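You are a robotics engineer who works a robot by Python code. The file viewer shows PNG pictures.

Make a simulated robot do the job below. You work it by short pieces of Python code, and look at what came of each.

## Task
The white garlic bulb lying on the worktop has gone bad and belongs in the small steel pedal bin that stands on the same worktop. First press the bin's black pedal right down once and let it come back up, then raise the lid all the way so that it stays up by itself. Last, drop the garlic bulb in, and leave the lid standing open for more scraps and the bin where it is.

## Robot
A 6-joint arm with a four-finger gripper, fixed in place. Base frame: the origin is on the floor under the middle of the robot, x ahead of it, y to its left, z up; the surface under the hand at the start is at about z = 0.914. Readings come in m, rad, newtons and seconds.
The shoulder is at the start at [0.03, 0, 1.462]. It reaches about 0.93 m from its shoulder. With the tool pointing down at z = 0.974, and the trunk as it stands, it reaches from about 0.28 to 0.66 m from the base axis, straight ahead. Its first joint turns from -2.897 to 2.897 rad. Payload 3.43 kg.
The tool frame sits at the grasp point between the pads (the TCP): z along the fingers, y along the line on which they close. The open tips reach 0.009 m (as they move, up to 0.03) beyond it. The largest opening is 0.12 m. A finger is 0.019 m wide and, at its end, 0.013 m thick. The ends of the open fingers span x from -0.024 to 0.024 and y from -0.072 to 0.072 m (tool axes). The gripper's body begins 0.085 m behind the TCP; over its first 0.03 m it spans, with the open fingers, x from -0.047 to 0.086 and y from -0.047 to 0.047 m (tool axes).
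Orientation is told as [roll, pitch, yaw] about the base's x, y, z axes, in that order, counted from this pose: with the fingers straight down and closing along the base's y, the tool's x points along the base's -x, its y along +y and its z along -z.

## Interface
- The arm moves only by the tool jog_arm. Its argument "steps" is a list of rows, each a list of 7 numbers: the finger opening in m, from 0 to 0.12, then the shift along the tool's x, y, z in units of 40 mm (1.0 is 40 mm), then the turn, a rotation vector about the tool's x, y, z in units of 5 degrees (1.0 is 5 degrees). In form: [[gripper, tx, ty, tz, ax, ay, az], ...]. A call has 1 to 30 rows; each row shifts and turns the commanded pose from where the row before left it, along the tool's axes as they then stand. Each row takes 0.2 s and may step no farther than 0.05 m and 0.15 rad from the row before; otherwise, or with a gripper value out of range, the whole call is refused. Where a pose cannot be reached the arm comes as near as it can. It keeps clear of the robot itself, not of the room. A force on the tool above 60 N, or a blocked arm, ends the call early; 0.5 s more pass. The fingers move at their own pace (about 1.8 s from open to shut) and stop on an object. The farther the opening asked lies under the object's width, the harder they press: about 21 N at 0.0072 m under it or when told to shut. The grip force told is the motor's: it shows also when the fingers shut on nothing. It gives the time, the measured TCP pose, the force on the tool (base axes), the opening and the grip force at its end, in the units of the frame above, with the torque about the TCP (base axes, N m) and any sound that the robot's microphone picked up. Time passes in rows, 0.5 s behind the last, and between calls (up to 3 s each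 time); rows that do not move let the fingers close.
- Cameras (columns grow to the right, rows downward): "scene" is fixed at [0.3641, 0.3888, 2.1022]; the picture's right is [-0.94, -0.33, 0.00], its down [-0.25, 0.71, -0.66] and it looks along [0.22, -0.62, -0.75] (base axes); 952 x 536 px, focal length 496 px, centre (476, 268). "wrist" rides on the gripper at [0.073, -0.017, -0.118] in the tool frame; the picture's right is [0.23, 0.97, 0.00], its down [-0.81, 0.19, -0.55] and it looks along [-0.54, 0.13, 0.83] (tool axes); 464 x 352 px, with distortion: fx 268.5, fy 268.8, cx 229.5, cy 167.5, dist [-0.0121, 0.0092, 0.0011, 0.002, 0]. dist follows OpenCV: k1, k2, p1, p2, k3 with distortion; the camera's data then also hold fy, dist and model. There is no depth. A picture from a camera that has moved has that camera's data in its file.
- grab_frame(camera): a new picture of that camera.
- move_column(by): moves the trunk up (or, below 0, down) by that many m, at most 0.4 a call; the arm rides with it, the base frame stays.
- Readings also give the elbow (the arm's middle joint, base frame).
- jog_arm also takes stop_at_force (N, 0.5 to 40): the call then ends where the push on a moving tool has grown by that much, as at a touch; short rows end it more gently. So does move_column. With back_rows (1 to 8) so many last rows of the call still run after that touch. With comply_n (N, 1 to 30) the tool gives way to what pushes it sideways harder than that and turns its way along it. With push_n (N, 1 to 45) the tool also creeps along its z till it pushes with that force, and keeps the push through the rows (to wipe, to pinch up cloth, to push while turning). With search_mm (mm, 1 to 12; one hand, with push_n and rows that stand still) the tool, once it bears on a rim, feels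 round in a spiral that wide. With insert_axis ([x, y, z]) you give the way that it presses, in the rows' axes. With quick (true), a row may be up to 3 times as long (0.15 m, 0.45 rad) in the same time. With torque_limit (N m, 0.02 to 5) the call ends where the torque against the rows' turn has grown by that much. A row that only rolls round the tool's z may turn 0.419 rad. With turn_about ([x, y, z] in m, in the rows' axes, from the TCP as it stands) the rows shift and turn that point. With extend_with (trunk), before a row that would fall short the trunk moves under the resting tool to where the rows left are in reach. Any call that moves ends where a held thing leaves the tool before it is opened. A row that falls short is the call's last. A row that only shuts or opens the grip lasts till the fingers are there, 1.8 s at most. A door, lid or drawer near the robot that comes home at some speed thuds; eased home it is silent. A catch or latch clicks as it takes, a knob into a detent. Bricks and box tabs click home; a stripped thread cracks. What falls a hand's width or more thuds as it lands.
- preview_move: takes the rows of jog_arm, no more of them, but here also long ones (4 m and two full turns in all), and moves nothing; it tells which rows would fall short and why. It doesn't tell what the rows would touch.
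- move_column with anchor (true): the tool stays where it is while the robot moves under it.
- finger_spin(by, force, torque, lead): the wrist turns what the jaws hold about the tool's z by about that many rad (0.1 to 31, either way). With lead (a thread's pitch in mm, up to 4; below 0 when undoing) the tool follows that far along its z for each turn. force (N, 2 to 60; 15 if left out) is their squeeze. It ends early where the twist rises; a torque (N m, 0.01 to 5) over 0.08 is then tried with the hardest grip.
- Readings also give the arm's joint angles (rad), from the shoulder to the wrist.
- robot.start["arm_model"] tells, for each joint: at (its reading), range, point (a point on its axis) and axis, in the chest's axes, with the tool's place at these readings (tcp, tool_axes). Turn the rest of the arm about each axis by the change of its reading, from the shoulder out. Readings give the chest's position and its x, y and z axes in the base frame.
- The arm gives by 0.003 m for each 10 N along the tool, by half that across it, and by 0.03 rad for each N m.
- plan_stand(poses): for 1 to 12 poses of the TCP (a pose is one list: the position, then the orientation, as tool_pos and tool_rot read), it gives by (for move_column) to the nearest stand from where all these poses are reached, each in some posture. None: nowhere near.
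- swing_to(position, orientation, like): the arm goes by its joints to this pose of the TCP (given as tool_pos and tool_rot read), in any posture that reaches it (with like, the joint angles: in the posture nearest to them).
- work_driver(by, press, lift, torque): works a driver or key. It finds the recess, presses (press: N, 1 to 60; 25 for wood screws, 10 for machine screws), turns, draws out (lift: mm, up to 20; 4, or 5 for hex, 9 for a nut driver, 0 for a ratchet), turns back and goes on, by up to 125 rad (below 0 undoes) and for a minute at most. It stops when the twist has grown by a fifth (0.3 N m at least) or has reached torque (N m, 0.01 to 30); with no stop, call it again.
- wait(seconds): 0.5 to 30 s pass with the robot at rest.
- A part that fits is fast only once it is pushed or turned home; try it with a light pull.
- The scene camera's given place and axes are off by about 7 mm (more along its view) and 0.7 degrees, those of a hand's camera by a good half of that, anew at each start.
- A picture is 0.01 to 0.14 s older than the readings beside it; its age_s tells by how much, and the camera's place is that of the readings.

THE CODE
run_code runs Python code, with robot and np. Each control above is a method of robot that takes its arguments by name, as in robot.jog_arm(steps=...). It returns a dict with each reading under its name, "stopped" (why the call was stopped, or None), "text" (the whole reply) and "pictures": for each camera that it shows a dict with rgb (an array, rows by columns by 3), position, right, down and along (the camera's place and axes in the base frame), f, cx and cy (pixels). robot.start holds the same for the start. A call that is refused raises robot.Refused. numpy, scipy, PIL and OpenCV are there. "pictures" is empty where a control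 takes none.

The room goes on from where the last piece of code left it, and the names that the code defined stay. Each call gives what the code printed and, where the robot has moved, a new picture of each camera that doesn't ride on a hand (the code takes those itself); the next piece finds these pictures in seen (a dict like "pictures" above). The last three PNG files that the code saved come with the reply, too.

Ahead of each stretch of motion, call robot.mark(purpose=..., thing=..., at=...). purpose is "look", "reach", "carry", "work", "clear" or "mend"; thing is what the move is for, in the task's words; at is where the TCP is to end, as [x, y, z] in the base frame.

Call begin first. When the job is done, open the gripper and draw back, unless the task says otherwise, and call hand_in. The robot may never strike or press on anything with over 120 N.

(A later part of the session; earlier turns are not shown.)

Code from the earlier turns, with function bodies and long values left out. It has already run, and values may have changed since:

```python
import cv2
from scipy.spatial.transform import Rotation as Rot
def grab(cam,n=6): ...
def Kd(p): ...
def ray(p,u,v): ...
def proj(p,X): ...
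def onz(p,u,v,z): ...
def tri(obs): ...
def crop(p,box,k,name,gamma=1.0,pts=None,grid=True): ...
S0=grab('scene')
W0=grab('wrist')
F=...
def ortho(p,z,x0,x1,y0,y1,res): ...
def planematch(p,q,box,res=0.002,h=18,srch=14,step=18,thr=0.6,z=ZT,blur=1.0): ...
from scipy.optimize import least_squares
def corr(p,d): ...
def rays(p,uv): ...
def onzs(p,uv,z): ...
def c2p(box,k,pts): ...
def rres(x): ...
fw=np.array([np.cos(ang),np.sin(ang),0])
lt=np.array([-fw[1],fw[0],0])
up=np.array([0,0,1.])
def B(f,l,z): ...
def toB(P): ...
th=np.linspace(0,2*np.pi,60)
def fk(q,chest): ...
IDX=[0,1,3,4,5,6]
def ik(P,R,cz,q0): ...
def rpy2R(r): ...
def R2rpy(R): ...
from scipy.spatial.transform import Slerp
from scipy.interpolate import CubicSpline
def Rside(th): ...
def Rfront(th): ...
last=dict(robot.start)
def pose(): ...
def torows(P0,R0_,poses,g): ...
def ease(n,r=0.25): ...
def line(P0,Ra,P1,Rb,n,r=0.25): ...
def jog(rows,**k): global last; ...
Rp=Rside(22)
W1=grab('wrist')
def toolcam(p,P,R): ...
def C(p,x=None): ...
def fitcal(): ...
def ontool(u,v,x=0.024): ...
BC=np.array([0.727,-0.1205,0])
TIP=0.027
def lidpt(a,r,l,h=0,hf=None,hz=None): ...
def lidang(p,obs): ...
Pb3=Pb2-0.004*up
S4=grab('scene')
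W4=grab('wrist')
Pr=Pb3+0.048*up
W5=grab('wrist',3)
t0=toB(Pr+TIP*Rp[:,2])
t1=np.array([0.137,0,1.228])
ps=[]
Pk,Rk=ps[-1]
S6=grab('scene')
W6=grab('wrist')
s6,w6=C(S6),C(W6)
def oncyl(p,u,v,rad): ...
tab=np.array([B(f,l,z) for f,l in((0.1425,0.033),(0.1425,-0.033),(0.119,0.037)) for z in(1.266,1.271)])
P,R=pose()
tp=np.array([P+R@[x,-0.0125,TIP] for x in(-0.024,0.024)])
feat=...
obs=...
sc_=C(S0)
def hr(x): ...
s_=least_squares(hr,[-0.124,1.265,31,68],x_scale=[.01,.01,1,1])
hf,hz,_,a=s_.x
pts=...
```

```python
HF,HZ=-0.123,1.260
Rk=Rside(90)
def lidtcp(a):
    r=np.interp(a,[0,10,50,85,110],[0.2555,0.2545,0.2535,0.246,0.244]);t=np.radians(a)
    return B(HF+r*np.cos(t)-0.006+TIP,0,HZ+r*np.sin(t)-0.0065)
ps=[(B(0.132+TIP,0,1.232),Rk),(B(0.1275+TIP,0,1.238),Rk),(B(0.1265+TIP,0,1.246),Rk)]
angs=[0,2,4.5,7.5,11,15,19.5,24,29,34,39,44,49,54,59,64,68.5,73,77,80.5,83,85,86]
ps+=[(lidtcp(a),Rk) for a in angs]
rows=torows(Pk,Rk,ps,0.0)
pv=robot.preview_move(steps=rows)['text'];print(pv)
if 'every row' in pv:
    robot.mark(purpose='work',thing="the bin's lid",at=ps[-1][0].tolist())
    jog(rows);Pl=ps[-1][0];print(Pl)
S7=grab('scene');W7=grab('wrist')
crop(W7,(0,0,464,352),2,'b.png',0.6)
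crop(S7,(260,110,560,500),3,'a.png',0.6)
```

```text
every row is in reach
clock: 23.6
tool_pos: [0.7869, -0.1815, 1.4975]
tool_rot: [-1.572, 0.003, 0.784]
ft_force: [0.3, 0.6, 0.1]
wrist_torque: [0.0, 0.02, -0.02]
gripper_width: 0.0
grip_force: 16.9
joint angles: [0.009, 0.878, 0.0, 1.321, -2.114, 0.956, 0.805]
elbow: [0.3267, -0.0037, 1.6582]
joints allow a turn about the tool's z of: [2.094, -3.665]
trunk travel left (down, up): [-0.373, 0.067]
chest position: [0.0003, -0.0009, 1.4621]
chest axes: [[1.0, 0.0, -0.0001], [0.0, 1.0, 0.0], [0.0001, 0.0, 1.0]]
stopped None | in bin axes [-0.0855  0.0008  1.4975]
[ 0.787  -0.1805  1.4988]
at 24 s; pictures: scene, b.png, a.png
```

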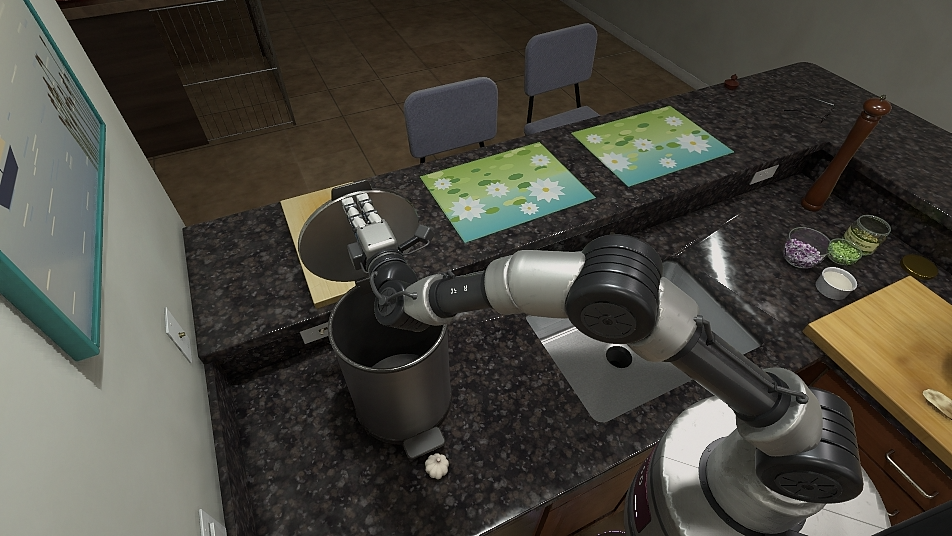

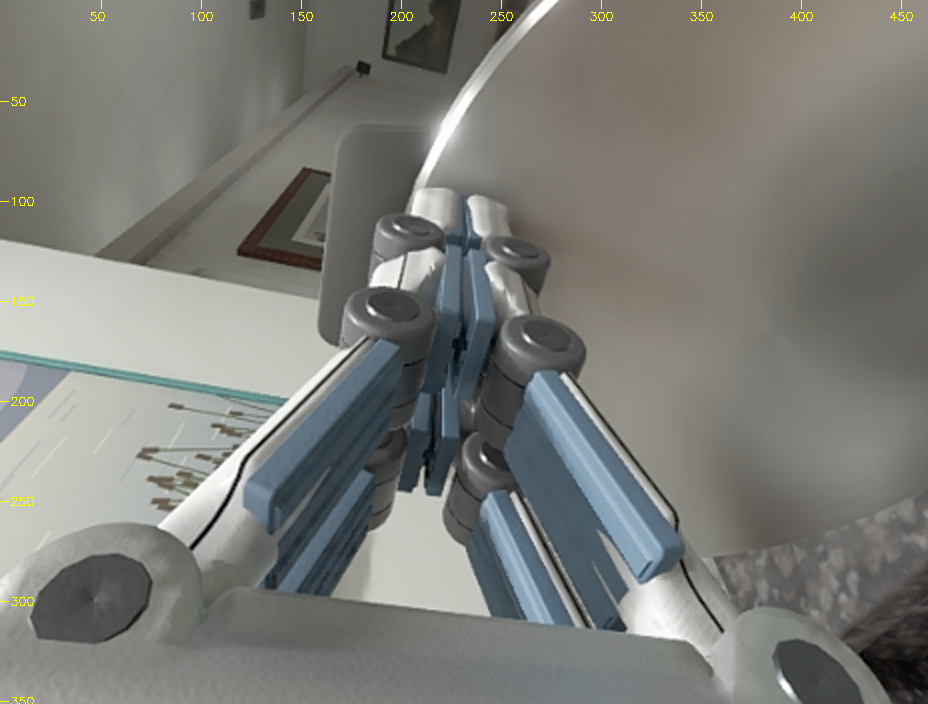

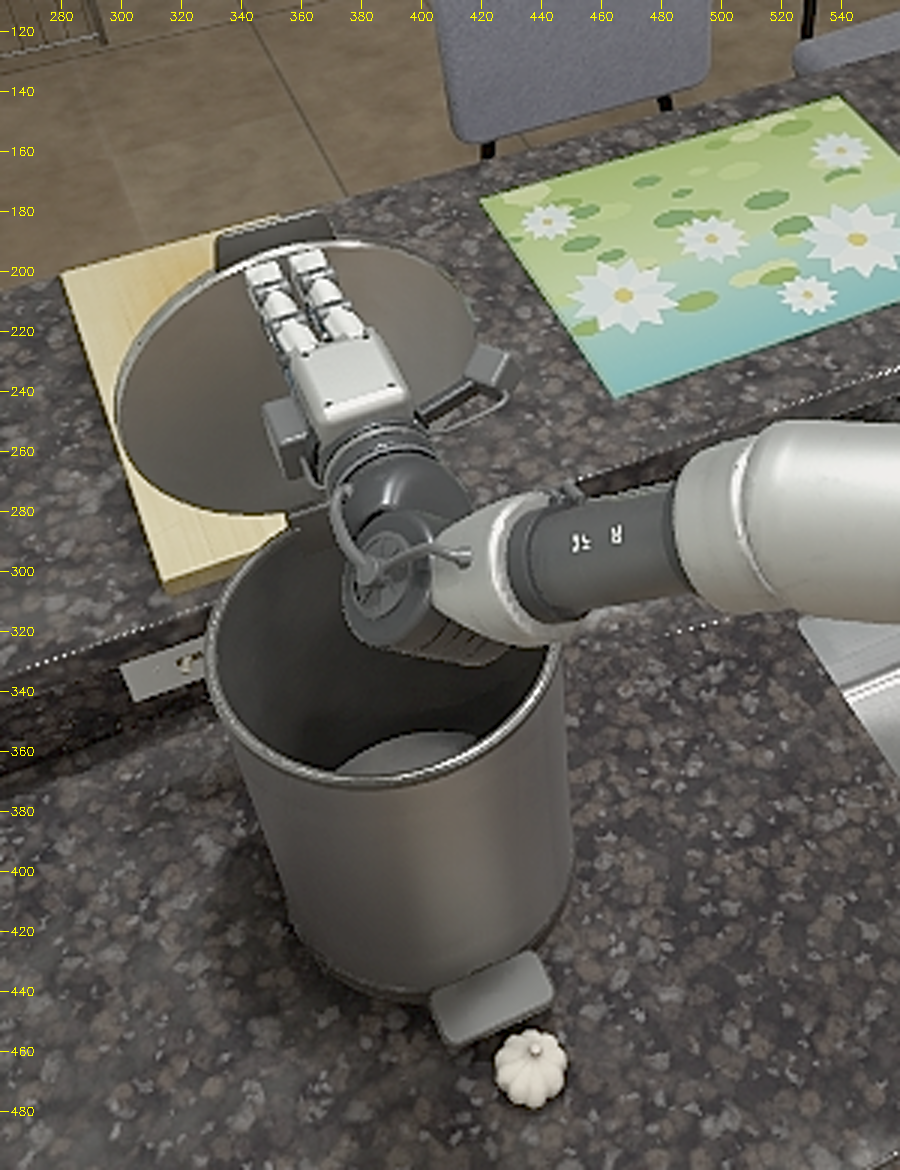

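```python
def lidang(p,obs):
    def r(x):
        o=[]
        for k,uv in obs.items():
            f,l,z=feat[k];o+=list(proj(C(p),lidpt(x[0],f-HF,l,z-HZ))[0]-uv)
        return o
    s=least_squares(r,[90.]);return s.x,s.fun
print(lidang(S7,{'tn':(367.5,178.5),'tf':(331,188.5)}))
ps=[(lidtcp(a),Rk) for a in np.arange(87,96.1,1.0)]
robot.mark(purpose='work',thing="the bin's lid",at=ps[-1][0].tolist())
jog(torows(Pl,Rk,ps,0.0),stop_at_force=2.0);Pl=ps[-1][0];print(Pl)
S8=grab('scene');W8=grab('wrist')
crop(W8,(0,0,464,352),2,'b.png',0.6)
crop(S8,(260,110,560,500),3,'a.png',0.6)
```

```text
(array([88.4625]), array([-0.9425,  0.4426,  0.4929, -0.1665]))
clock: 25.8
tool_pos: [0.8067, -0.2004, 1.497]
tool_rot: [-1.573, -0.002, 0.786]
ft_force: [-1.2, 1.1, -0.8]
wrist_torque: [0.04, 0.02, -0.05]
gripper_width: 0.0
grip_force: 17.0
joint angles: [0.044, 0.937, 0.0, 1.204, -2.107, 0.902, 0.761]
elbow: [0.3381, -0.0136, 1.6406]
joints allow a turn about the tool's z of: [2.269, -3.665]
trunk travel left (down, up): [-0.373, 0.067]
chest position: [-0.0, -0.0006, 1.4621]
chest axes: [[1.0, 0.0, 0.0002], [0.0, 1.0, -0.0002], [-0.0002, 0.0002, 1.0]]
stopped in row 8: the force on the tool changed by as much as was asked; the commanded pose now lies on the row's line, as far along as the tool got
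stopped stopped in row 8: the force on the tool changed by as much as was asked; the commanded pose now lies on the row's line, as far along as the tool got | in bin axes [-0.1129  0.0001  1.497 ]
[ 0.8172 -0.2107  1.4973]
at 26 s; pictures: scene, b.png, a.png
```

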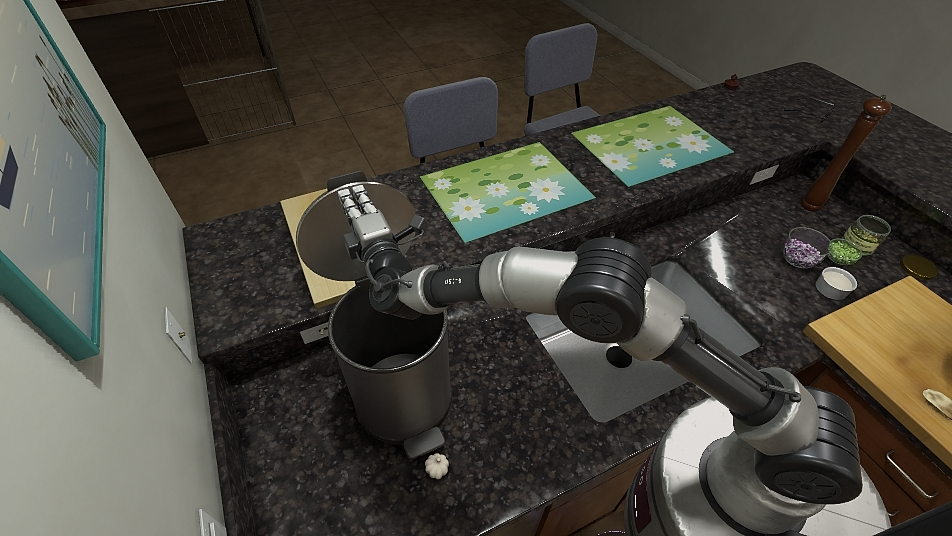

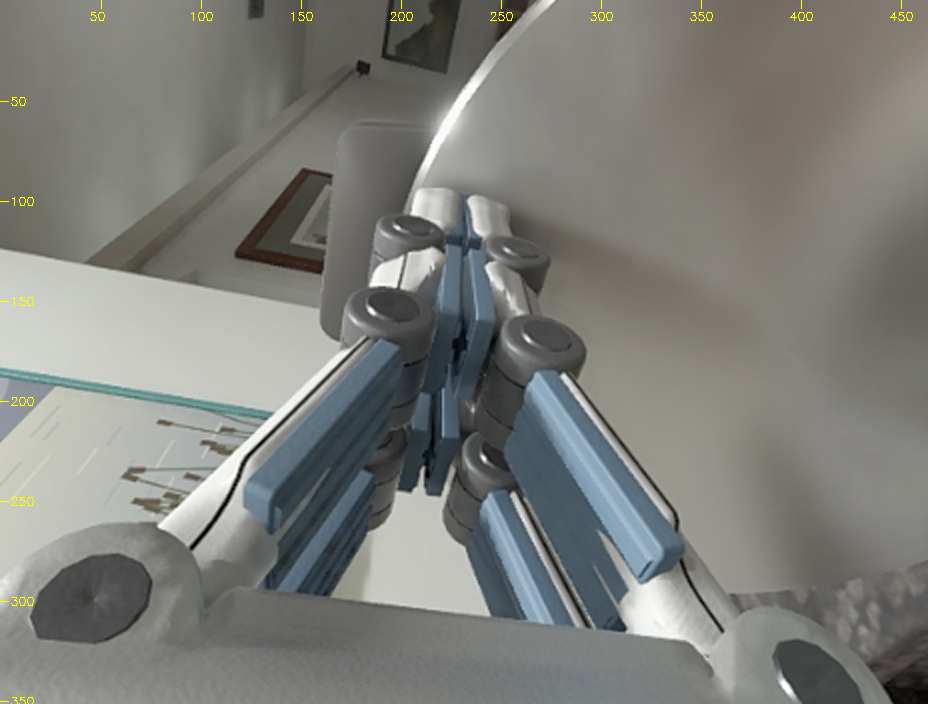

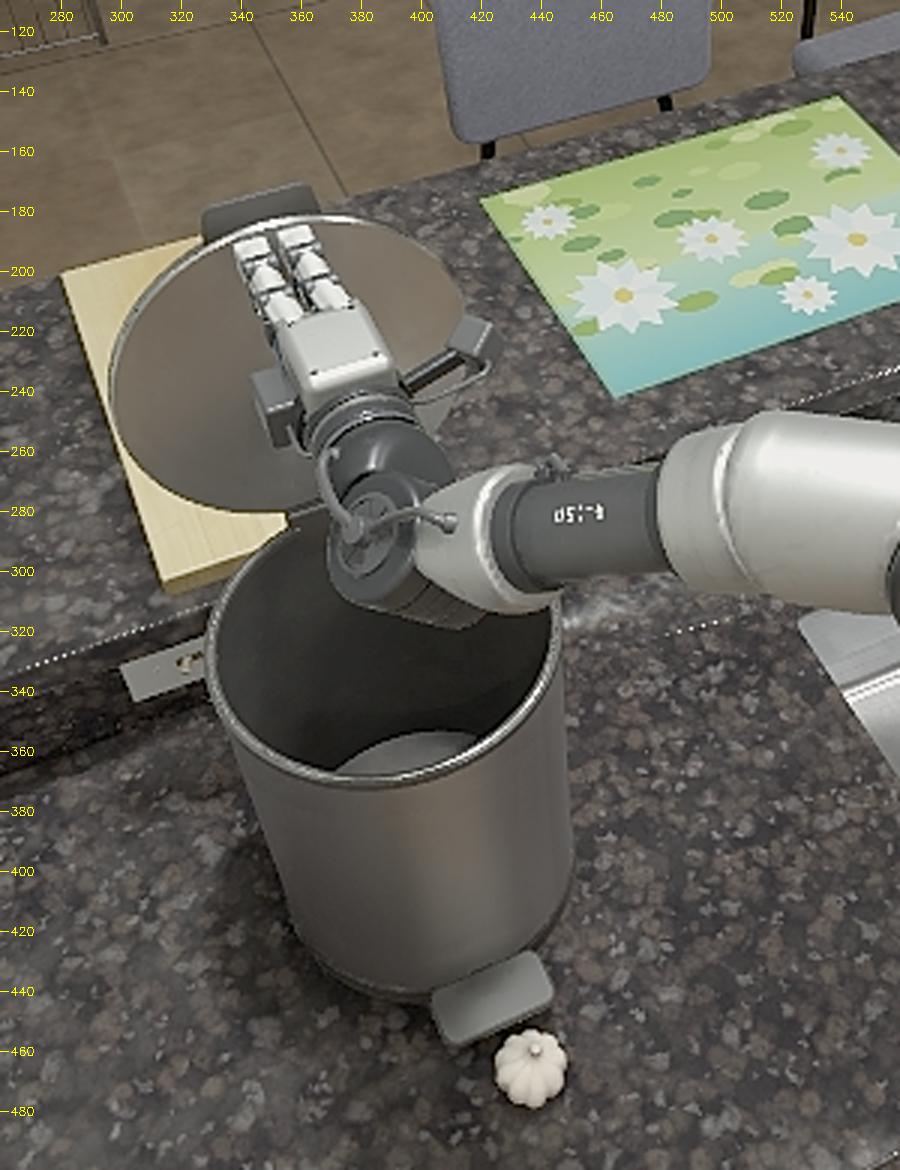

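```python
print(lidang(S8,{'tn':(363,170),'tf':(326.5,179.5)}))
def shift(p,q,box):
    x0,y0,x1,y1=box
    def g(p):
        a=cv2.cvtColor(p['rgb'][y0:y1,x0:x1],cv2.COLOR_RGB2GRAY).astype(np.float32);return a-cv2.GaussianBlur(a,(0,0),4)
    cc,Wm=cv2.findTransformECC(g(p),g(q),np.eye(2,3,dtype=np.float32),cv2.MOTION_TRANSLATION,(3,200,1e-6),None,3);return round(cc,3),Wm[:,2]
print('rim 7->8',shift(S7,S8,(328,345,440,378)),'rim 4->7',shift(S4,S7,(328,345,440,378)))
print('pedal 0->8',shift(S0,S8,(400,422,446,450)),'7->8',shift(S7,S8,(400,422,446,450)))
print('garlic 0->8',shift(S0,S8,(420,450,452,482)))
S9=grab('scene');W9=grab('wrist')
print('lid now',shift(S8,S9,(295,165,400,230)),shift(W8,W9,(155,0,290,90)))
s8=C(S8)
print('garlic tip',tri([(C(S0),*F['gtip'][0]),(C(W1),314.6,119.3),(C(W5),328.2,149.5),(C(W4),326.7,185.3)]))
G,e=tri([(C(S0),*F['gcen'][0]),(C(W0),*F['gcen'][1]),(C(W1),316.3,111.8),(C(W5),328.3,135.7)]);print(G,toB(G),e)
for z in(0.928,0.935):
    pp=toB(onzs(C(W1),c2p((0,0),3,[(940,225),(1015,238),(1067,315),(1048,400),(970,449),(905,443),(850,395),(835,330),(865,266)]),z))
    s_=least_squares(lambda x:np.linalg.norm(pp[:,:2]-x[:2],axis=1)-x[2],[0.2,0.01,0.03]);print(z,s_.x)
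d=np.abs(S8['rgb'].astype(int)-S7['rgb'].astype(int)).clip(0,50)*5
crop({'rgb':d.astype(np.uint8)},(280,150,480,490),3,'a.png')
```

```text
(array([95.275]), array([-1.2103,  0.3864,  0.9009, -0.1108]))
rim 7->8 (0.994, array([ 0.0077, -0.0443], dtype=float32)) rim 4->7 (0.864, array([ 0.0365, -0.1087], dtype=float32))
pedal 0->8 (0.975, array([-0.0362, -0.0824], dtype=float32)) 7->8 (0.998, array([ 0.0318, -0.0245], dtype=float32))
garlic 0->8 (0.994, array([-0.0117,  0.0066], dtype=float32))
lid now (1.0, array([-0.0004, -0.0002], dtype=float32)) (1.0, array([ 0.0004, -0.003 ], dtype=float32))
garlic tip (array([0.5742, 0.0128, 0.9618]), [0.0004, 0.0002, 0.0008, 0.0005])
[0.5782 0.0163 0.9275] [0.2019 0.0085 0.9275] [0.0005, 0.0014, 0.0005, 0.0011]
0.928 [0.202  0.0069 0.0293]
0.935 [0.2019 0.009  0.0284]
at 26 s; pictures: a.png
```

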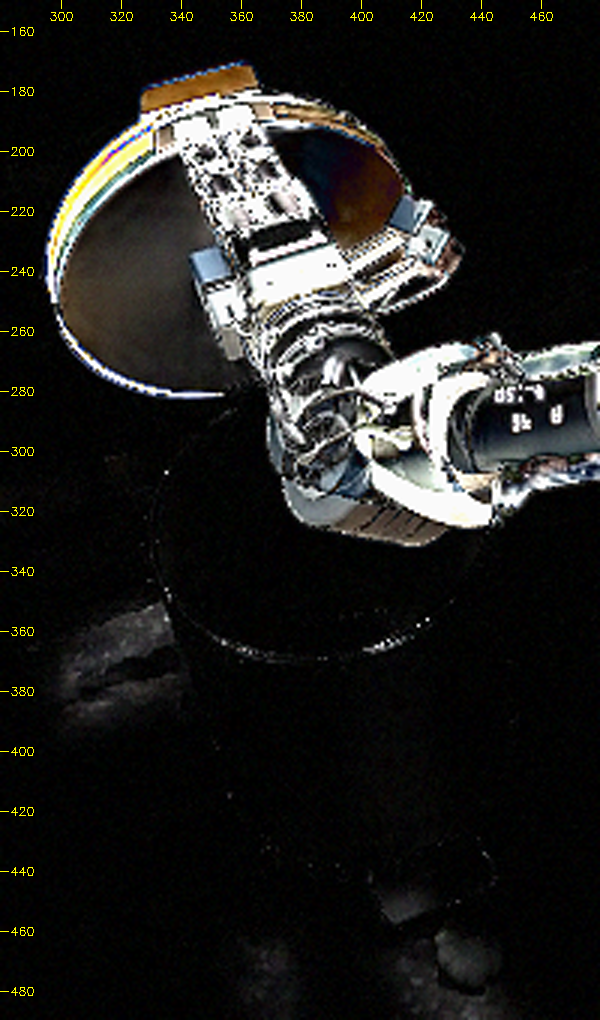

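```python
P,R=pose();Pl=lidtcp(92.6);print(P,Pl)
Rg=Rfront(8);TG=0.029
Pg=B(0.2015,0.0085,0.9215)-TG*Rg[:,2]
Pga=Pg-0.065*Rg[:,2]
def bez(cp,n,r=0.25):
    from math import comb
    cp=np.array(cp);m=len(cp)-1;u=np.linspace(0,1,400)
    X=sum(comb(m,i)*(u**i*(1-u)**(m-i))[:,None]*cp[i] for i in range(m+1))
    s=np.r_[0,np.cumsum(np.linalg.norm(np.diff(X,axis=0),axis=1))];s/=s[-1];e=np.minimum(ease(n,r),1)
    return np.stack([np.interp(e,s,X[:,i]) for i in range(3)],1),e
sl=Slerp([0,1],Rot.from_matrix([Rk,Rg]))
Pm=B(0.11,0.003,1.465);um=0.35
X,e=bez([Pl,B(0.0,0,1.50),Pm],9);ps1=[(x,sl(um*s**1.3).as_matrix()) for x,s in zip(X,e)]
X,e=bez([Pm,B(0.27,0.006,1.41),B(0.262,0.0085,1.33),Pga],17);ps2=[(x,sl(um+(1-um)*s).as_matrix()) for x,s in zip(X,np.r_[np.minimum(ease(14,0.2),1),1,1,1])]
hand=np.array([[x,y,0.028] for x in(-.024,.024) for y in(-.055,.055)]+[[x,y,z] for x in(-.065,.05) for y in(-.047,.047) for z in(-.085,-.12,-.17)]+[[.11,y,z] for y in(-.04,0) for z in(-.11,-.15)]+[[x,y,-.25] for x in(-.05,0,.05) for y in(-.05,0,.05)])
def check(ps,q):
    for Pp,Rr in ps:
        q,e=ik(Pp,Rr,1.4615,q);H=toB(Pp+hand@Rr.T)
        dbin=np.hypot(np.maximum(np.hypot(H[:,0],H[:,1])-0.123,0),np.maximum(H[:,2]-1.262,0)).min()
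        print(toB(Pp),q[IDX].round(2),round(e,4),'bin',round(dbin,3),'minf',H[:,0].min().round(3))
check(ps1+ps2+[(Pg,Rg)],last['joint angles'])
r1=torows(Pl,Rk,ps1,0.0);r2=torows(*ps1[-1],ps2,0.085)
a=np.array(r1+r2);print(np.linalg.norm(a[:,1:4],axis=1).max()*.04,np.radians(np.linalg.norm(a[:,4:],axis=1).max()*5))
pv=robot.preview_move(steps=r1+r2)['text'];print(pv)
if 'every row' in pv:
    robot.mark(purpose='clear',thing="the bin's lid",at=Pm.tolist())
    jog(r1)
S10=grab('scene');crop(S10,(260,110,560,500),3,'a.png',0.6)
print(shift(S8,S10,(295,165,370,186)))
```

```text
[ 0.8067 -0.2004  1.497 ] [ 0.807  -0.2005  1.4986]
[-0.1057  0.      1.4987] [ 0.03  0.92  1.23 -2.09  0.91  0.76] 0.0 bin 0.182 minf -0.134
[-0.0834  0.0001  1.4984] [-0.    0.88  1.3  -2.04  0.95  0.77] 0.0 bin 0.18 minf -0.114
[-0.05    0.0002  1.4966] [-0.05  0.82  1.37 -1.93  1.    0.78] 0.0 bin 0.176 minf -0.084
[-0.0168  0.0006  1.4931] [-0.11  0.77  1.42 -1.8   1.04  0.79] 0.0 bin 0.17 minf -0.054
[0.0163 0.001  1.4881] [-0.16  0.74  1.46 -1.67  1.08  0.8 ] 0.0 bin 0.163 minf -0.025
[0.0491 0.0016 1.4815] [-0.21  0.7   1.48 -1.53  1.12  0.81] 0.0 bin 0.155 minf 0.005
[0.0815 0.0023 1.4734] [-0.25  0.67  1.49 -1.39  1.16  0.83] 0.0 bin 0.146 minf 0.034
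[0.1029 0.0028 1.4672] [-0.28  0.66  1.5  -1.3   1.18  0.85] 0.0 bin 0.139 minf 0.054
[0.11  0.003 1.465] [-0.29  0.65  1.5  -1.27  1.18  0.86] 0.0 bin 0.137 minf 0.06
[0.1145 0.0031 1.4634] [-0.29  0.65  1.5  -1.25  1.19  0.86] 0.0 bin 0.135 minf 0.065
[0.1279 0.0033 1.4584] [-0.31  0.64  1.5  -1.19  1.19  0.88] 0.0 bin 0.131 minf 0.077
[0.1499 0.0038 1.4491] [-0.33  0.62  1.5  -1.09  1.2   0.91] 0.0 bin 0.127 minf 0.098
[0.1791 0.0045 1.4328] [-0.35  0.6   1.53 -0.99  1.2   0.97] 0.0 bin 0.127 minf 0.127
[0.2095 0.0054 1.4062] [-0.38  0.6   1.58 -0.9   1.18  1.06] 0.0 bin 0.124 minf 0.158
[0.2304 0.0063 1.3716] [-0.38  0.61  1.62 -0.82  1.11  1.14] 0.0 bin 0.115 minf 0.18
[0.2409 0.0069 1.3325] [-0.37  0.64  1.66 -0.75  1.03  1.21] 0.0 bin 0.107 minf 0.192
[0.2444 0.0074 1.2921] [-0.34  0.69  1.68 -0.69  0.92  1.26] 0.0 bin 0.09 minf 0.198
[0.2438 0.0078 1.2515] [-0.3   0.74  1.69 -0.63  0.81  1.29] 0.0 bin 0.086 minf 0.201
[0.2408 0.0081 1.211 ] [-0.25  0.8   1.69 -0.57  0.7   1.3 ] 0.0 bin 0.087 minf 0.2
[0.2365 0.0082 1.1707] [-0.2   0.87  1.68 -0.48  0.59  1.28] 0.0 bin 0.072 minf 0.19
[0.2314 0.0084 1.1304] [-0.15  0.96  1.65 -0.38  0.49  1.22] 0.0 bin 0.064 minf 0.181
[0.2258 0.0084 1.0902] [-0.12  1.05  1.61 -0.31  0.42  1.17] 0.0 bin 0.056 minf 0.174
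[0.2209 0.0085 1.0571] [-0.11  1.13  1.55 -0.29  0.39  1.16] 0.0 bin 0.05 minf 0.168
[0.2174 0.0085 1.0335] [-0.1   1.19  1.51 -0.3   0.37  1.16] 0.0 bin 0.046 minf 0.165
[0.2153 0.0085 1.0193] [-0.1   1.23  1.48 -0.31  0.36  1.17] 0.0 bin 0.044 minf 0.163
[0.2146 0.0085 1.0146] [-0.1   1.24  1.47 -0.31  0.36  1.17] 0.0 bin 0.044 minf 0.162
[0.2055 0.0085 0.9502] [-0.08  1.42  1.3  -0.32  0.35  1.16] 0.0 bin 0.035 minf 0.153
0.04059452654062811 0.12628522753185042
every row is in reach
clock: 28.0
tool_pos: [0.6484, -0.0459, 1.4638]
tool_rot: [-1.087, -0.345, 0.302]
ft_force: [0.0, -0.2, 0.2]
wrist_torque: [0.0, -0.04, 0.0]
gripper_width: 0.0
grip_force: 16.5
joint angles: [-0.288, 0.651, 0.0, 1.503, -1.274, 1.175, 0.864]
elbow: [0.264, 0.0691, 1.7206]
joints allow a turn about the tool's z of: [2.094, -3.84]
trunk travel left (down, up): [-0.373, 0.067]
chest position: [-0.0, -0.0008, 1.4621]
chest axes: [[1.0, 0.0, 0.0001], [0.0, 1.0, 0.0], [-0.0001, 0.0, 1.0]]
stopped None | in bin axes [0.1083 0.0028 1.4638]
(0.986, array([ 0.0056, -0.0034], dtype=float32))
at 28 s; pictures: scene, a.png
```

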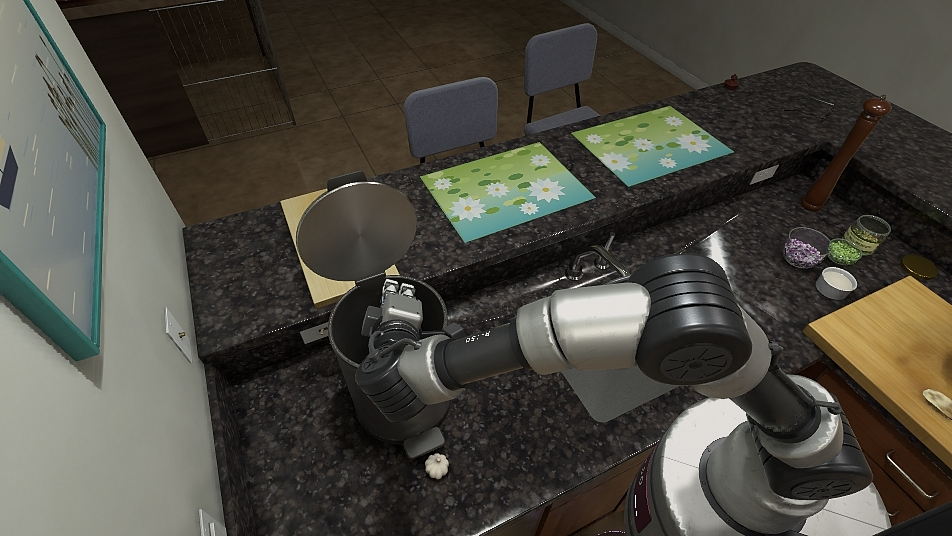

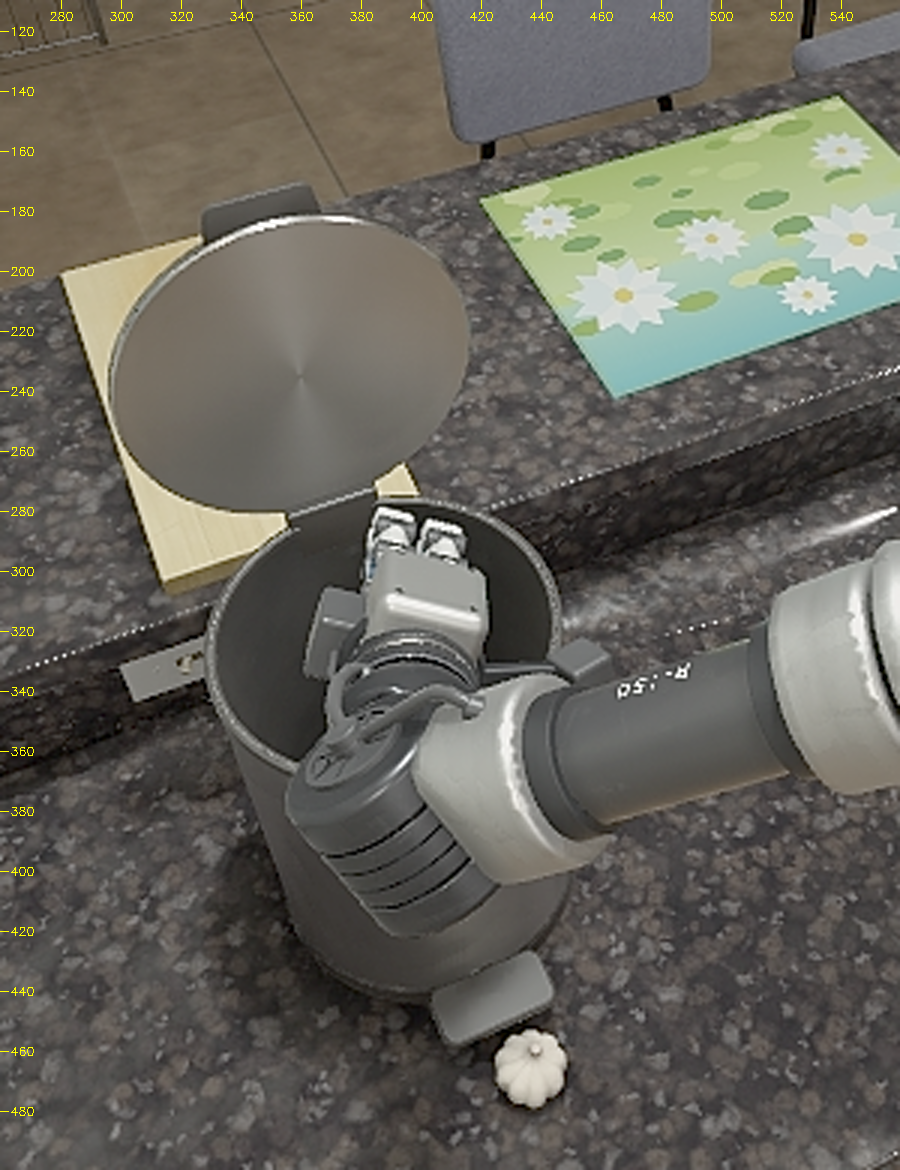

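```python
robot.mark(purpose='reach',thing="the garlic bulb",at=Pg.tolist())
jog(r2);print(Pga,R2rpy(Rg))
S11=grab('scene');W11=grab('wrist')
w=C(W11)
pts=np.array([B(0.202+0.029*np.cos(t),0.008+0.029*np.sin(t),0.931) for t in th[::2]]+[[0.5742,0.0128,0.9618]]+[Pg+Rg@[x,y,0.024] for x in(-.024,.024) for y in(-.055,-.0425,.0425,.055)])
crop(w,(0,0,464,352),3,'b.png',0.6,pts)
```

```text
clock: 31.9
tool_pos: [0.5676, 0.0249, 1.0148]
tool_rot: [-0.001, -0.142, -0.787]
ft_force: [-0.3, -0.4, 0.8]
wrist_torque: [0.0, 0.0, 0.01]
gripper_width: 0.0852
grip_force: 0.1
joint angles: [-0.098, 1.241, 0.0, 1.473, -0.319, 0.354, 1.18]
elbow: [0.3778, 0.0296, 1.5429]
joints allow a turn about the tool's z of: [1.745, -4.189]
trunk travel left (down, up): [-0.373, 0.067]
chest position: [0.0002, -0.0009, 1.4621]
chest axes: [[1.0, 0.0, 0.0], [0.0, 1.0, 0.0001], [0.0, -0.0001, 1.0]]
stopped None | in bin axes [0.2155 0.0099 1.0148]
[0.5693 0.0252 1.0146] [-0.     -0.1396 -0.7854]
at 32 s; pictures: scene, b.png
```

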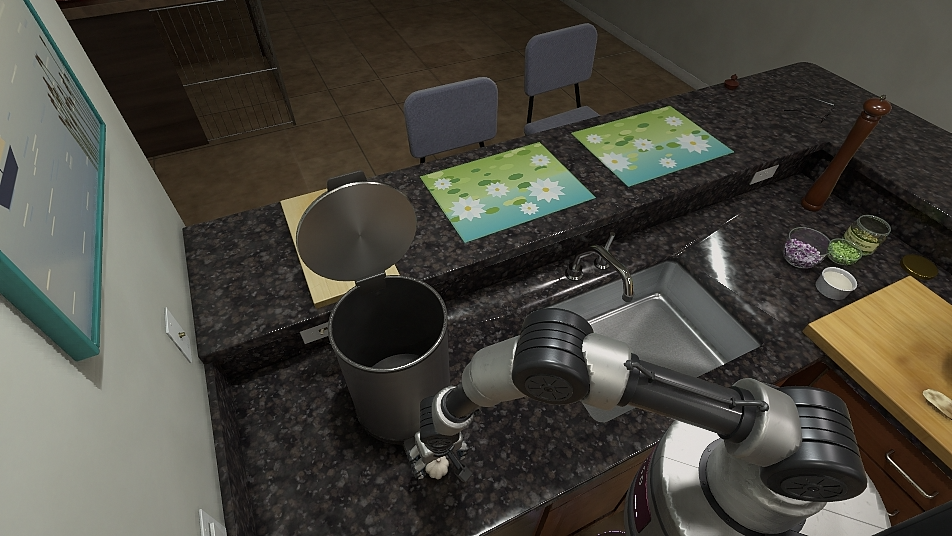

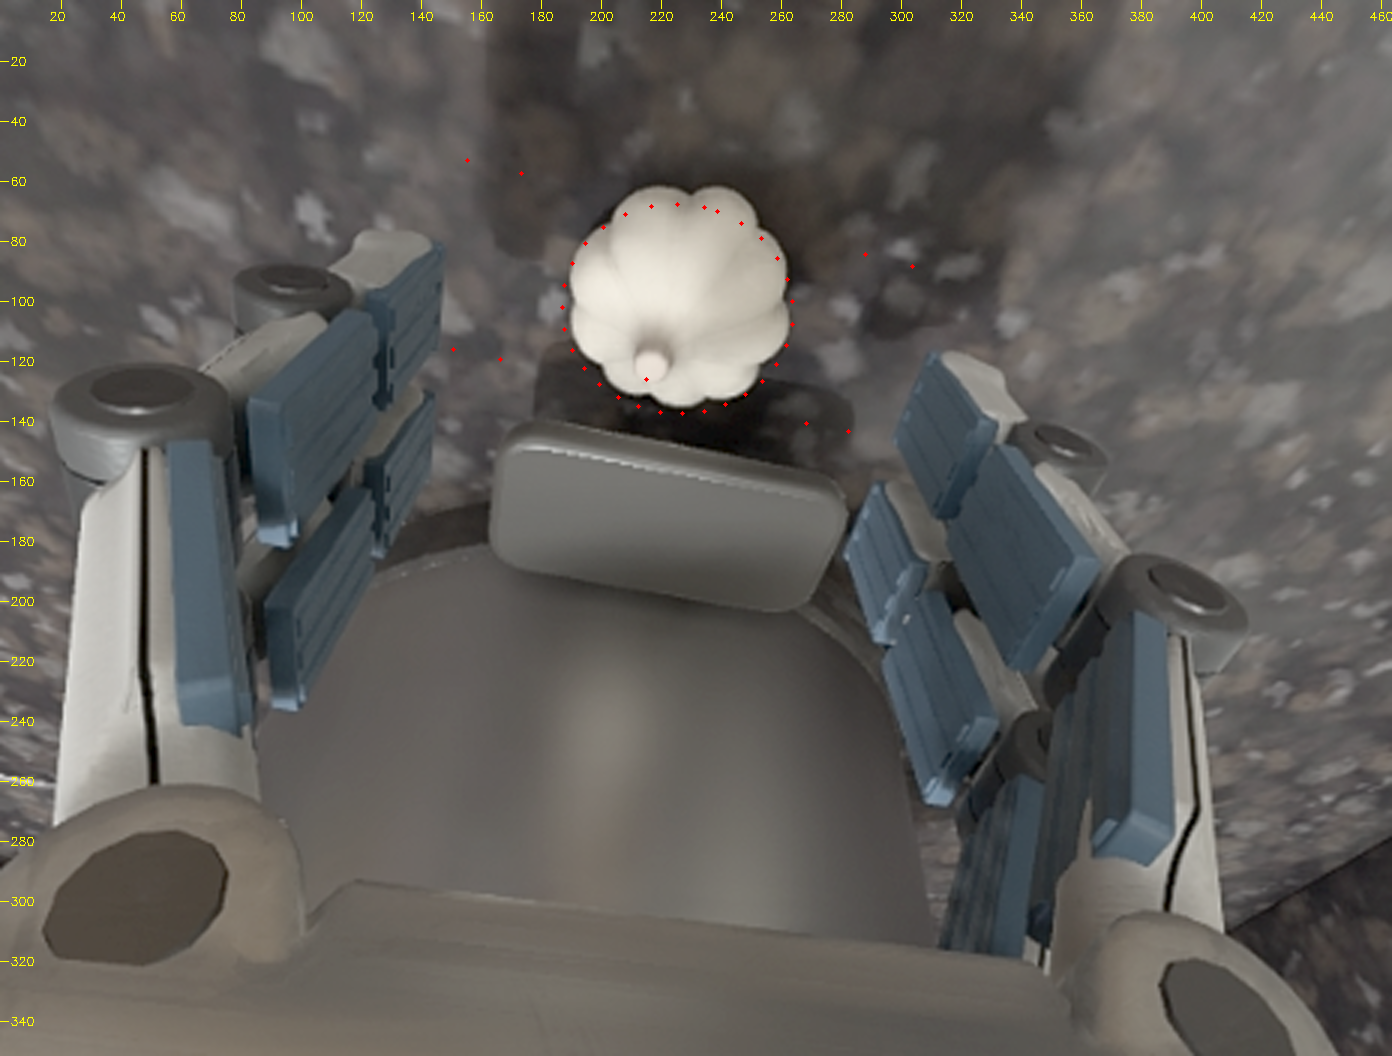

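```python
X,e=tri([(C(W1),314.6,119.3),(C(W5),328.2,149.5),(C(W4),326.7,185.3),(w,216.5,121.7)]);print(toB(X),e)
Pg2=Pg+0.0015*fw+0.001*up
robot.mark(purpose='reach',thing="the garlic bulb",at=Pg2.tolist())
rows=torows(Pga,Rg,line(Pga,Rg,Pg2,Rg,6,0.35),0.085)+[[0.045,0,0,0,0,0,0]]
jog(rows);print(Pg2)
W12=grab('wrist');crop(W12,(0,0,464,352),2,'b.png',0.6)
```

```text
[0.2029 0.0127 0.9583] [0.0005, 0.0007, 0.0011, 0.0009]
clock: 34.8
tool_pos: [0.5743, 0.0205, 0.9502]
tool_rot: [-0.001, -0.142, -0.787]
ft_force: [0.0, -0.5, 1.1]
wrist_torque: [0.0, 0.0, -0.03]
gripper_width: 0.0537
grip_force: 21.0
joint angles: [-0.086, 1.417, 0.0, 1.304, -0.325, 0.347, 1.175]
elbow: [0.3851, 0.0301, 1.4812]
joints allow a turn about the tool's z of: [1.745, -4.189]
trunk travel left (down, up): [-0.373, 0.067]
chest position: [0.0002, -0.0008, 1.4621]
chest axes: [[1.0, 0.0, 0.0], [0.0, 1.0, 0.0], [0.0, 0.0, 1.0]]
stopped None | in bin axes [0.2077 0.0083 0.9502]
[0.5746 0.0199 0.9512]
at 35 s; pictures: scene, b.png
```

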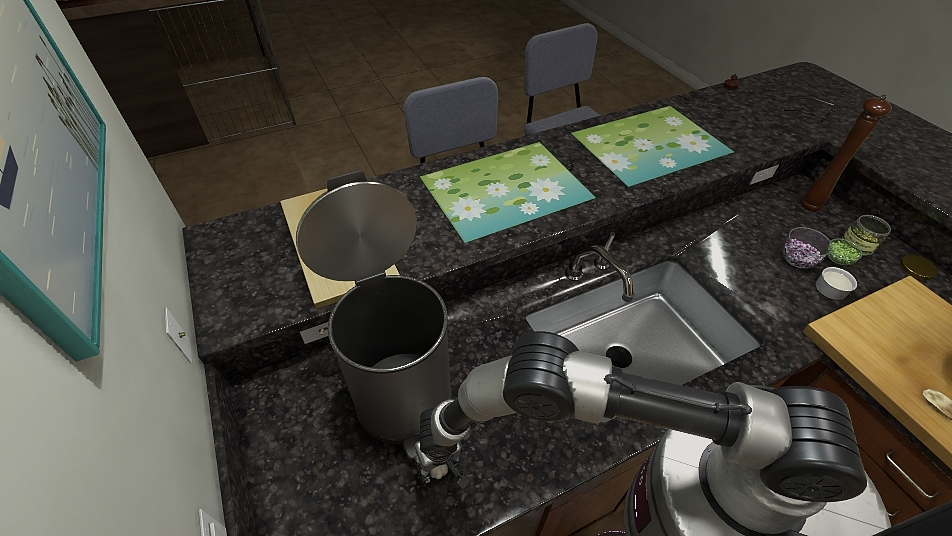

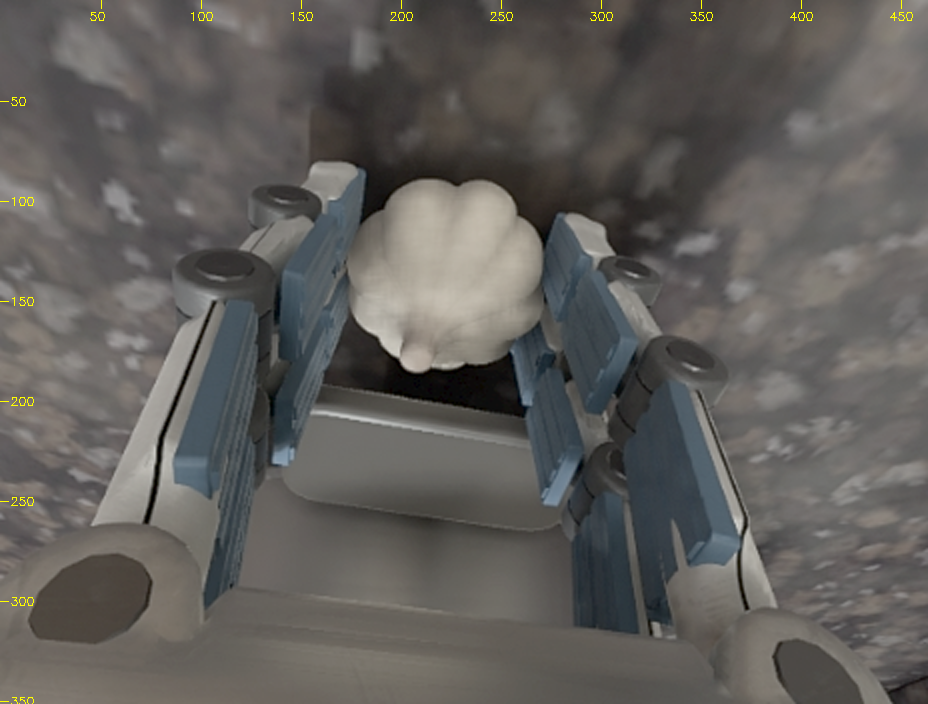

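```python
wp=np.array([Pg2,B(0.218,0.008,1.05),B(0.217,0.007,1.2),B(0.188,0.005,1.31),B(0.12,0.003,1.353),B(0.042,0.001,1.328),B(0.006,0,1.255)])
s=np.r_[0,np.cumsum(np.linalg.norm(np.diff(wp,axis=0),axis=1))];cs=CubicSpline(s/s[-1],wp,bc_type='natural')
ps=[(cs(u),Rfront(8+12*u)) for u in ease(22)]
check(ps,last['joint angles'])
rows=torows(Pg2,Rg,ps,0.045);Pd,Rd=ps[-1]
pv=robot.preview_move(steps=rows)['text'];print(pv)
if 'every row' in pv:
    robot.mark(purpose='carry',thing="the garlic bulb",at=Pd.tolist())
    jog(rows)
W13=grab('wrist');crop(W13,(0,0,464,352),2,'b.png',0.6)
```

```text
[0.2075 0.0085 0.9545] [-0.09  1.41  1.32 -0.32  0.34  1.17] 0.0 bin 0.037 minf 0.155
[0.2088 0.0084 0.9645] [-0.09  1.38  1.35 -0.33  0.34  1.19] 0.0 bin 0.038 minf 0.157
[0.2109 0.0083 0.9811] [-0.09  1.33  1.4  -0.35  0.34  1.21] 0.0 bin 0.041 minf 0.159
[0.2137 0.0082 1.0043] [-0.1   1.27  1.46 -0.37  0.34  1.23] 0.0 bin 0.044 minf 0.163
[0.2167 0.0081 1.0341] [-0.11  1.19  1.52 -0.39  0.35  1.26] 0.0 bin 0.048 minf 0.167
[0.2192 0.0079 1.0705] [-0.12  1.09  1.59 -0.4   0.37  1.27] 0.0 bin 0.052 minf 0.171
[0.2202 0.0077 1.1068] [-0.13  1.01  1.64 -0.4   0.4   1.27] 0.0 bin 0.054 minf 0.173
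[0.2198 0.0075 1.1433] [-0.13  0.92  1.68 -0.39  0.45  1.26] 0.0 bin 0.055 minf 0.174
[0.2182 0.0072 1.1803] [-0.13  0.84  1.7  -0.37  0.5   1.23] 0.0 bin 0.057 minf 0.173
[0.2156 0.0068 1.2179] [-0.13  0.76  1.7  -0.35  0.56  1.21] 0.0 bin 0.069 minf 0.172
[0.2104 0.0062 1.2552] [-0.13  0.7   1.69 -0.33  0.63  1.17] 0.0 bin 0.064 minf 0.168
[0.1994 0.0055 1.2902] [-0.12  0.65  1.65 -0.31  0.7   1.13] 0.0 bin 0.054 minf 0.158
[0.1792 0.0047 1.3207] [-0.1   0.63  1.58 -0.3   0.78  1.08] 0.0 bin 0.051 minf 0.139
[0.1493 0.0038 1.3435] [-0.06  0.65  1.47 -0.28  0.85  1.01] 0.0 bin 0.062 minf 0.111
[0.1132 0.0028 1.3537] [-0.02  0.7   1.34 -0.27  0.9   0.95] 0.0 bin 0.06 minf 0.076
[0.0755 0.0019 1.3482] [ 0.03  0.79  1.21 -0.26  0.94  0.89] 0.0 bin 0.052 minf 0.039
[0.0434 0.001  1.3293] [ 0.06  0.88  1.09 -0.26  0.94  0.86] 0.0 bin 0.033 minf 0.008
[0.0255 0.0006 1.306 ] [ 0.07  0.95  1.03 -0.27  0.92  0.85] 0.0 bin 0.01 minf -0.008
[0.0158 0.0003 1.2846] [ 0.08  1.    1.   -0.28  0.9   0.85] 0.0 bin 0.0 minf -0.017
[0.0101 0.0001 1.2683] [ 0.09  1.03  0.99 -0.29  0.87  0.86] 0.0 bin 0.0 minf -0.022
[0.007  0.     1.2583] [ 0.09  1.06  0.98 -0.29  0.86  0.86] 0.0 bin 0.0 minf -0.025
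[0.006 0.    1.255] [ 0.09  1.06  0.97 -0.3   0.86  0.86] 0.0 bin 0.0 minf -0.026
every row is in reach
clock: 39.6
tool_pos: [0.7213, -0.1165, 1.2532]
tool_rot: [-0.002, -0.343, -0.784]
ft_force: [0.4, -0.4, -0.8]
wrist_torque: [0.0, 0.0, -0.02]
gripper_width: 0.0537
grip_force: 21.0
joint angles: [0.089, 1.068, 0.0, 0.967, -0.291, 0.86, 0.859]
elbow: [0.3573, -0.0269, 1.6001]
joints allow a turn about the tool's z of: [2.094, -3.84]
trunk travel left (down, up): [-0.373, 0.067]
chest position: [0.0003, -0.001, 1.4621]
chest axes: [[1.0, 0.0, -0.0001], [0.0, 1.0, 0.0001], [0.0001, -0.0001, 1.0]]
stopped None | in bin axes [0.0069 0.0012 1.2532]
at 40 s; pictures: scene, b.png
```

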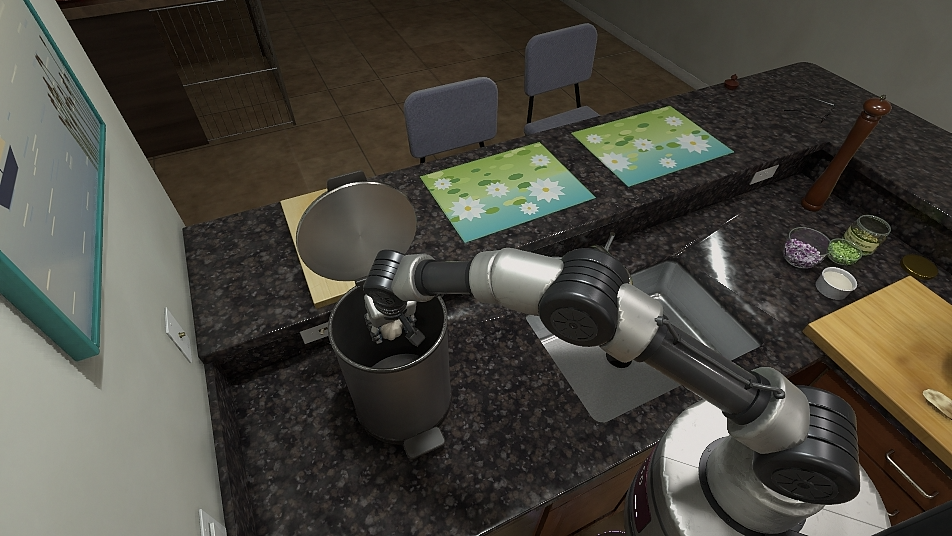

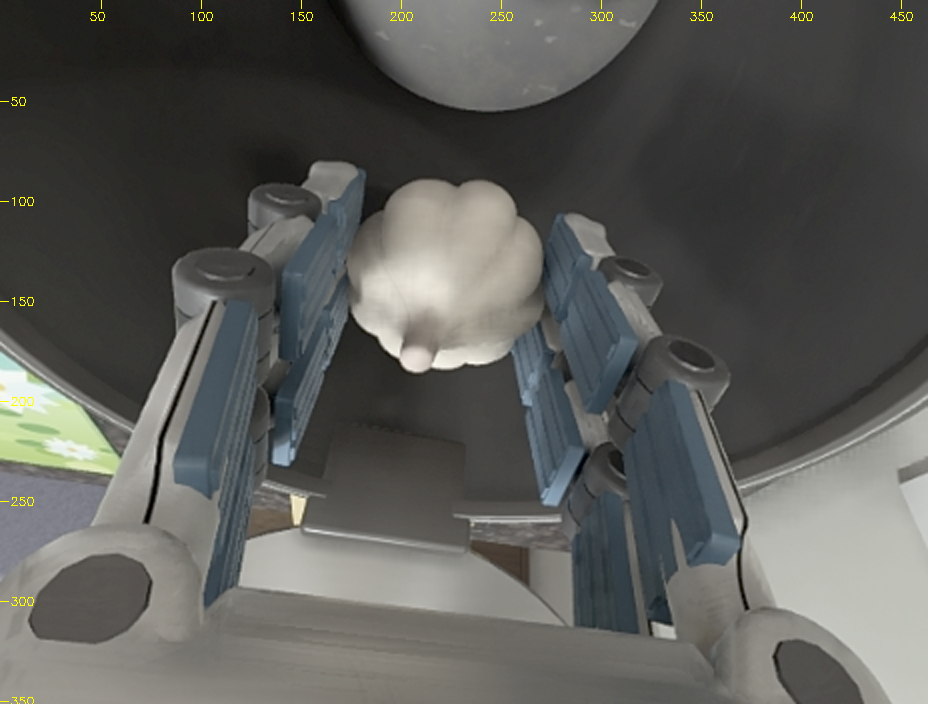

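```python
Pe=B(0.105,0.035,1.46);Re=Rfront(2)
X,e=bez([Pd,B(0.025,0.003,1.35),Pe],10)
ps=[(x,Rfront(20-18*s)) for x,s in zip(X,e)]
rows=[[0.085,0,0,0,0,0,0]]+torows(Pd,Rd,ps,0.085)
pv=robot.preview_move(steps=rows)['text'];print(pv)
if 'every row' in pv:
    robot.mark(purpose='clear',thing="the garlic bulb",at=Pe.tolist())
    jog(rows)
S14=grab('scene');W14=grab('wrist');crop(W14,(0,0,464,352),2,'b.png',0.6);crop(S14,(260,110,560,500),3,'a.png',0.6)
print('lid',shift(S10,S14,(295,165,370,200)),'pedal',shift(S0,S14,(400,422,446,450)))
```

```text
every row is in reach
clock: 42.8
tool_pos: [0.6275, -0.0706, 1.4596]
tool_rot: [0.0, -0.039, -0.781]
ft_force: [0.2, -0.8, 0.4]
wrist_torque: [-0.01, 0.04, 0.02]
gripper_width: 0.0851
grip_force: 0.1
joint angles: [0.108, 0.742, 0.0, 0.913, -0.023, 1.459, 0.674]
elbow: [0.2924, -0.029, 1.6999]
joints allow a turn about the tool's z of: [2.269, -3.665]
trunk travel left (down, up): [-0.373, 0.067]
chest position: [0.0003, -0.0007, 1.4621]
chest axes: [[1.0, 0.0, -0.0001], [0.0, 1.0, -0.0001], [0.0001, 0.0001, 1.0]]
heard: thud
stopped None | in bin axes [0.1056 0.0351 1.4596]
lid (0.979, array([-0.206 ,  0.0525], dtype=float32)) pedal (0.916, array([0.2193, 0.0905], dtype=float32))
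at 43 s; pictures: scene, b.png, a.png
```

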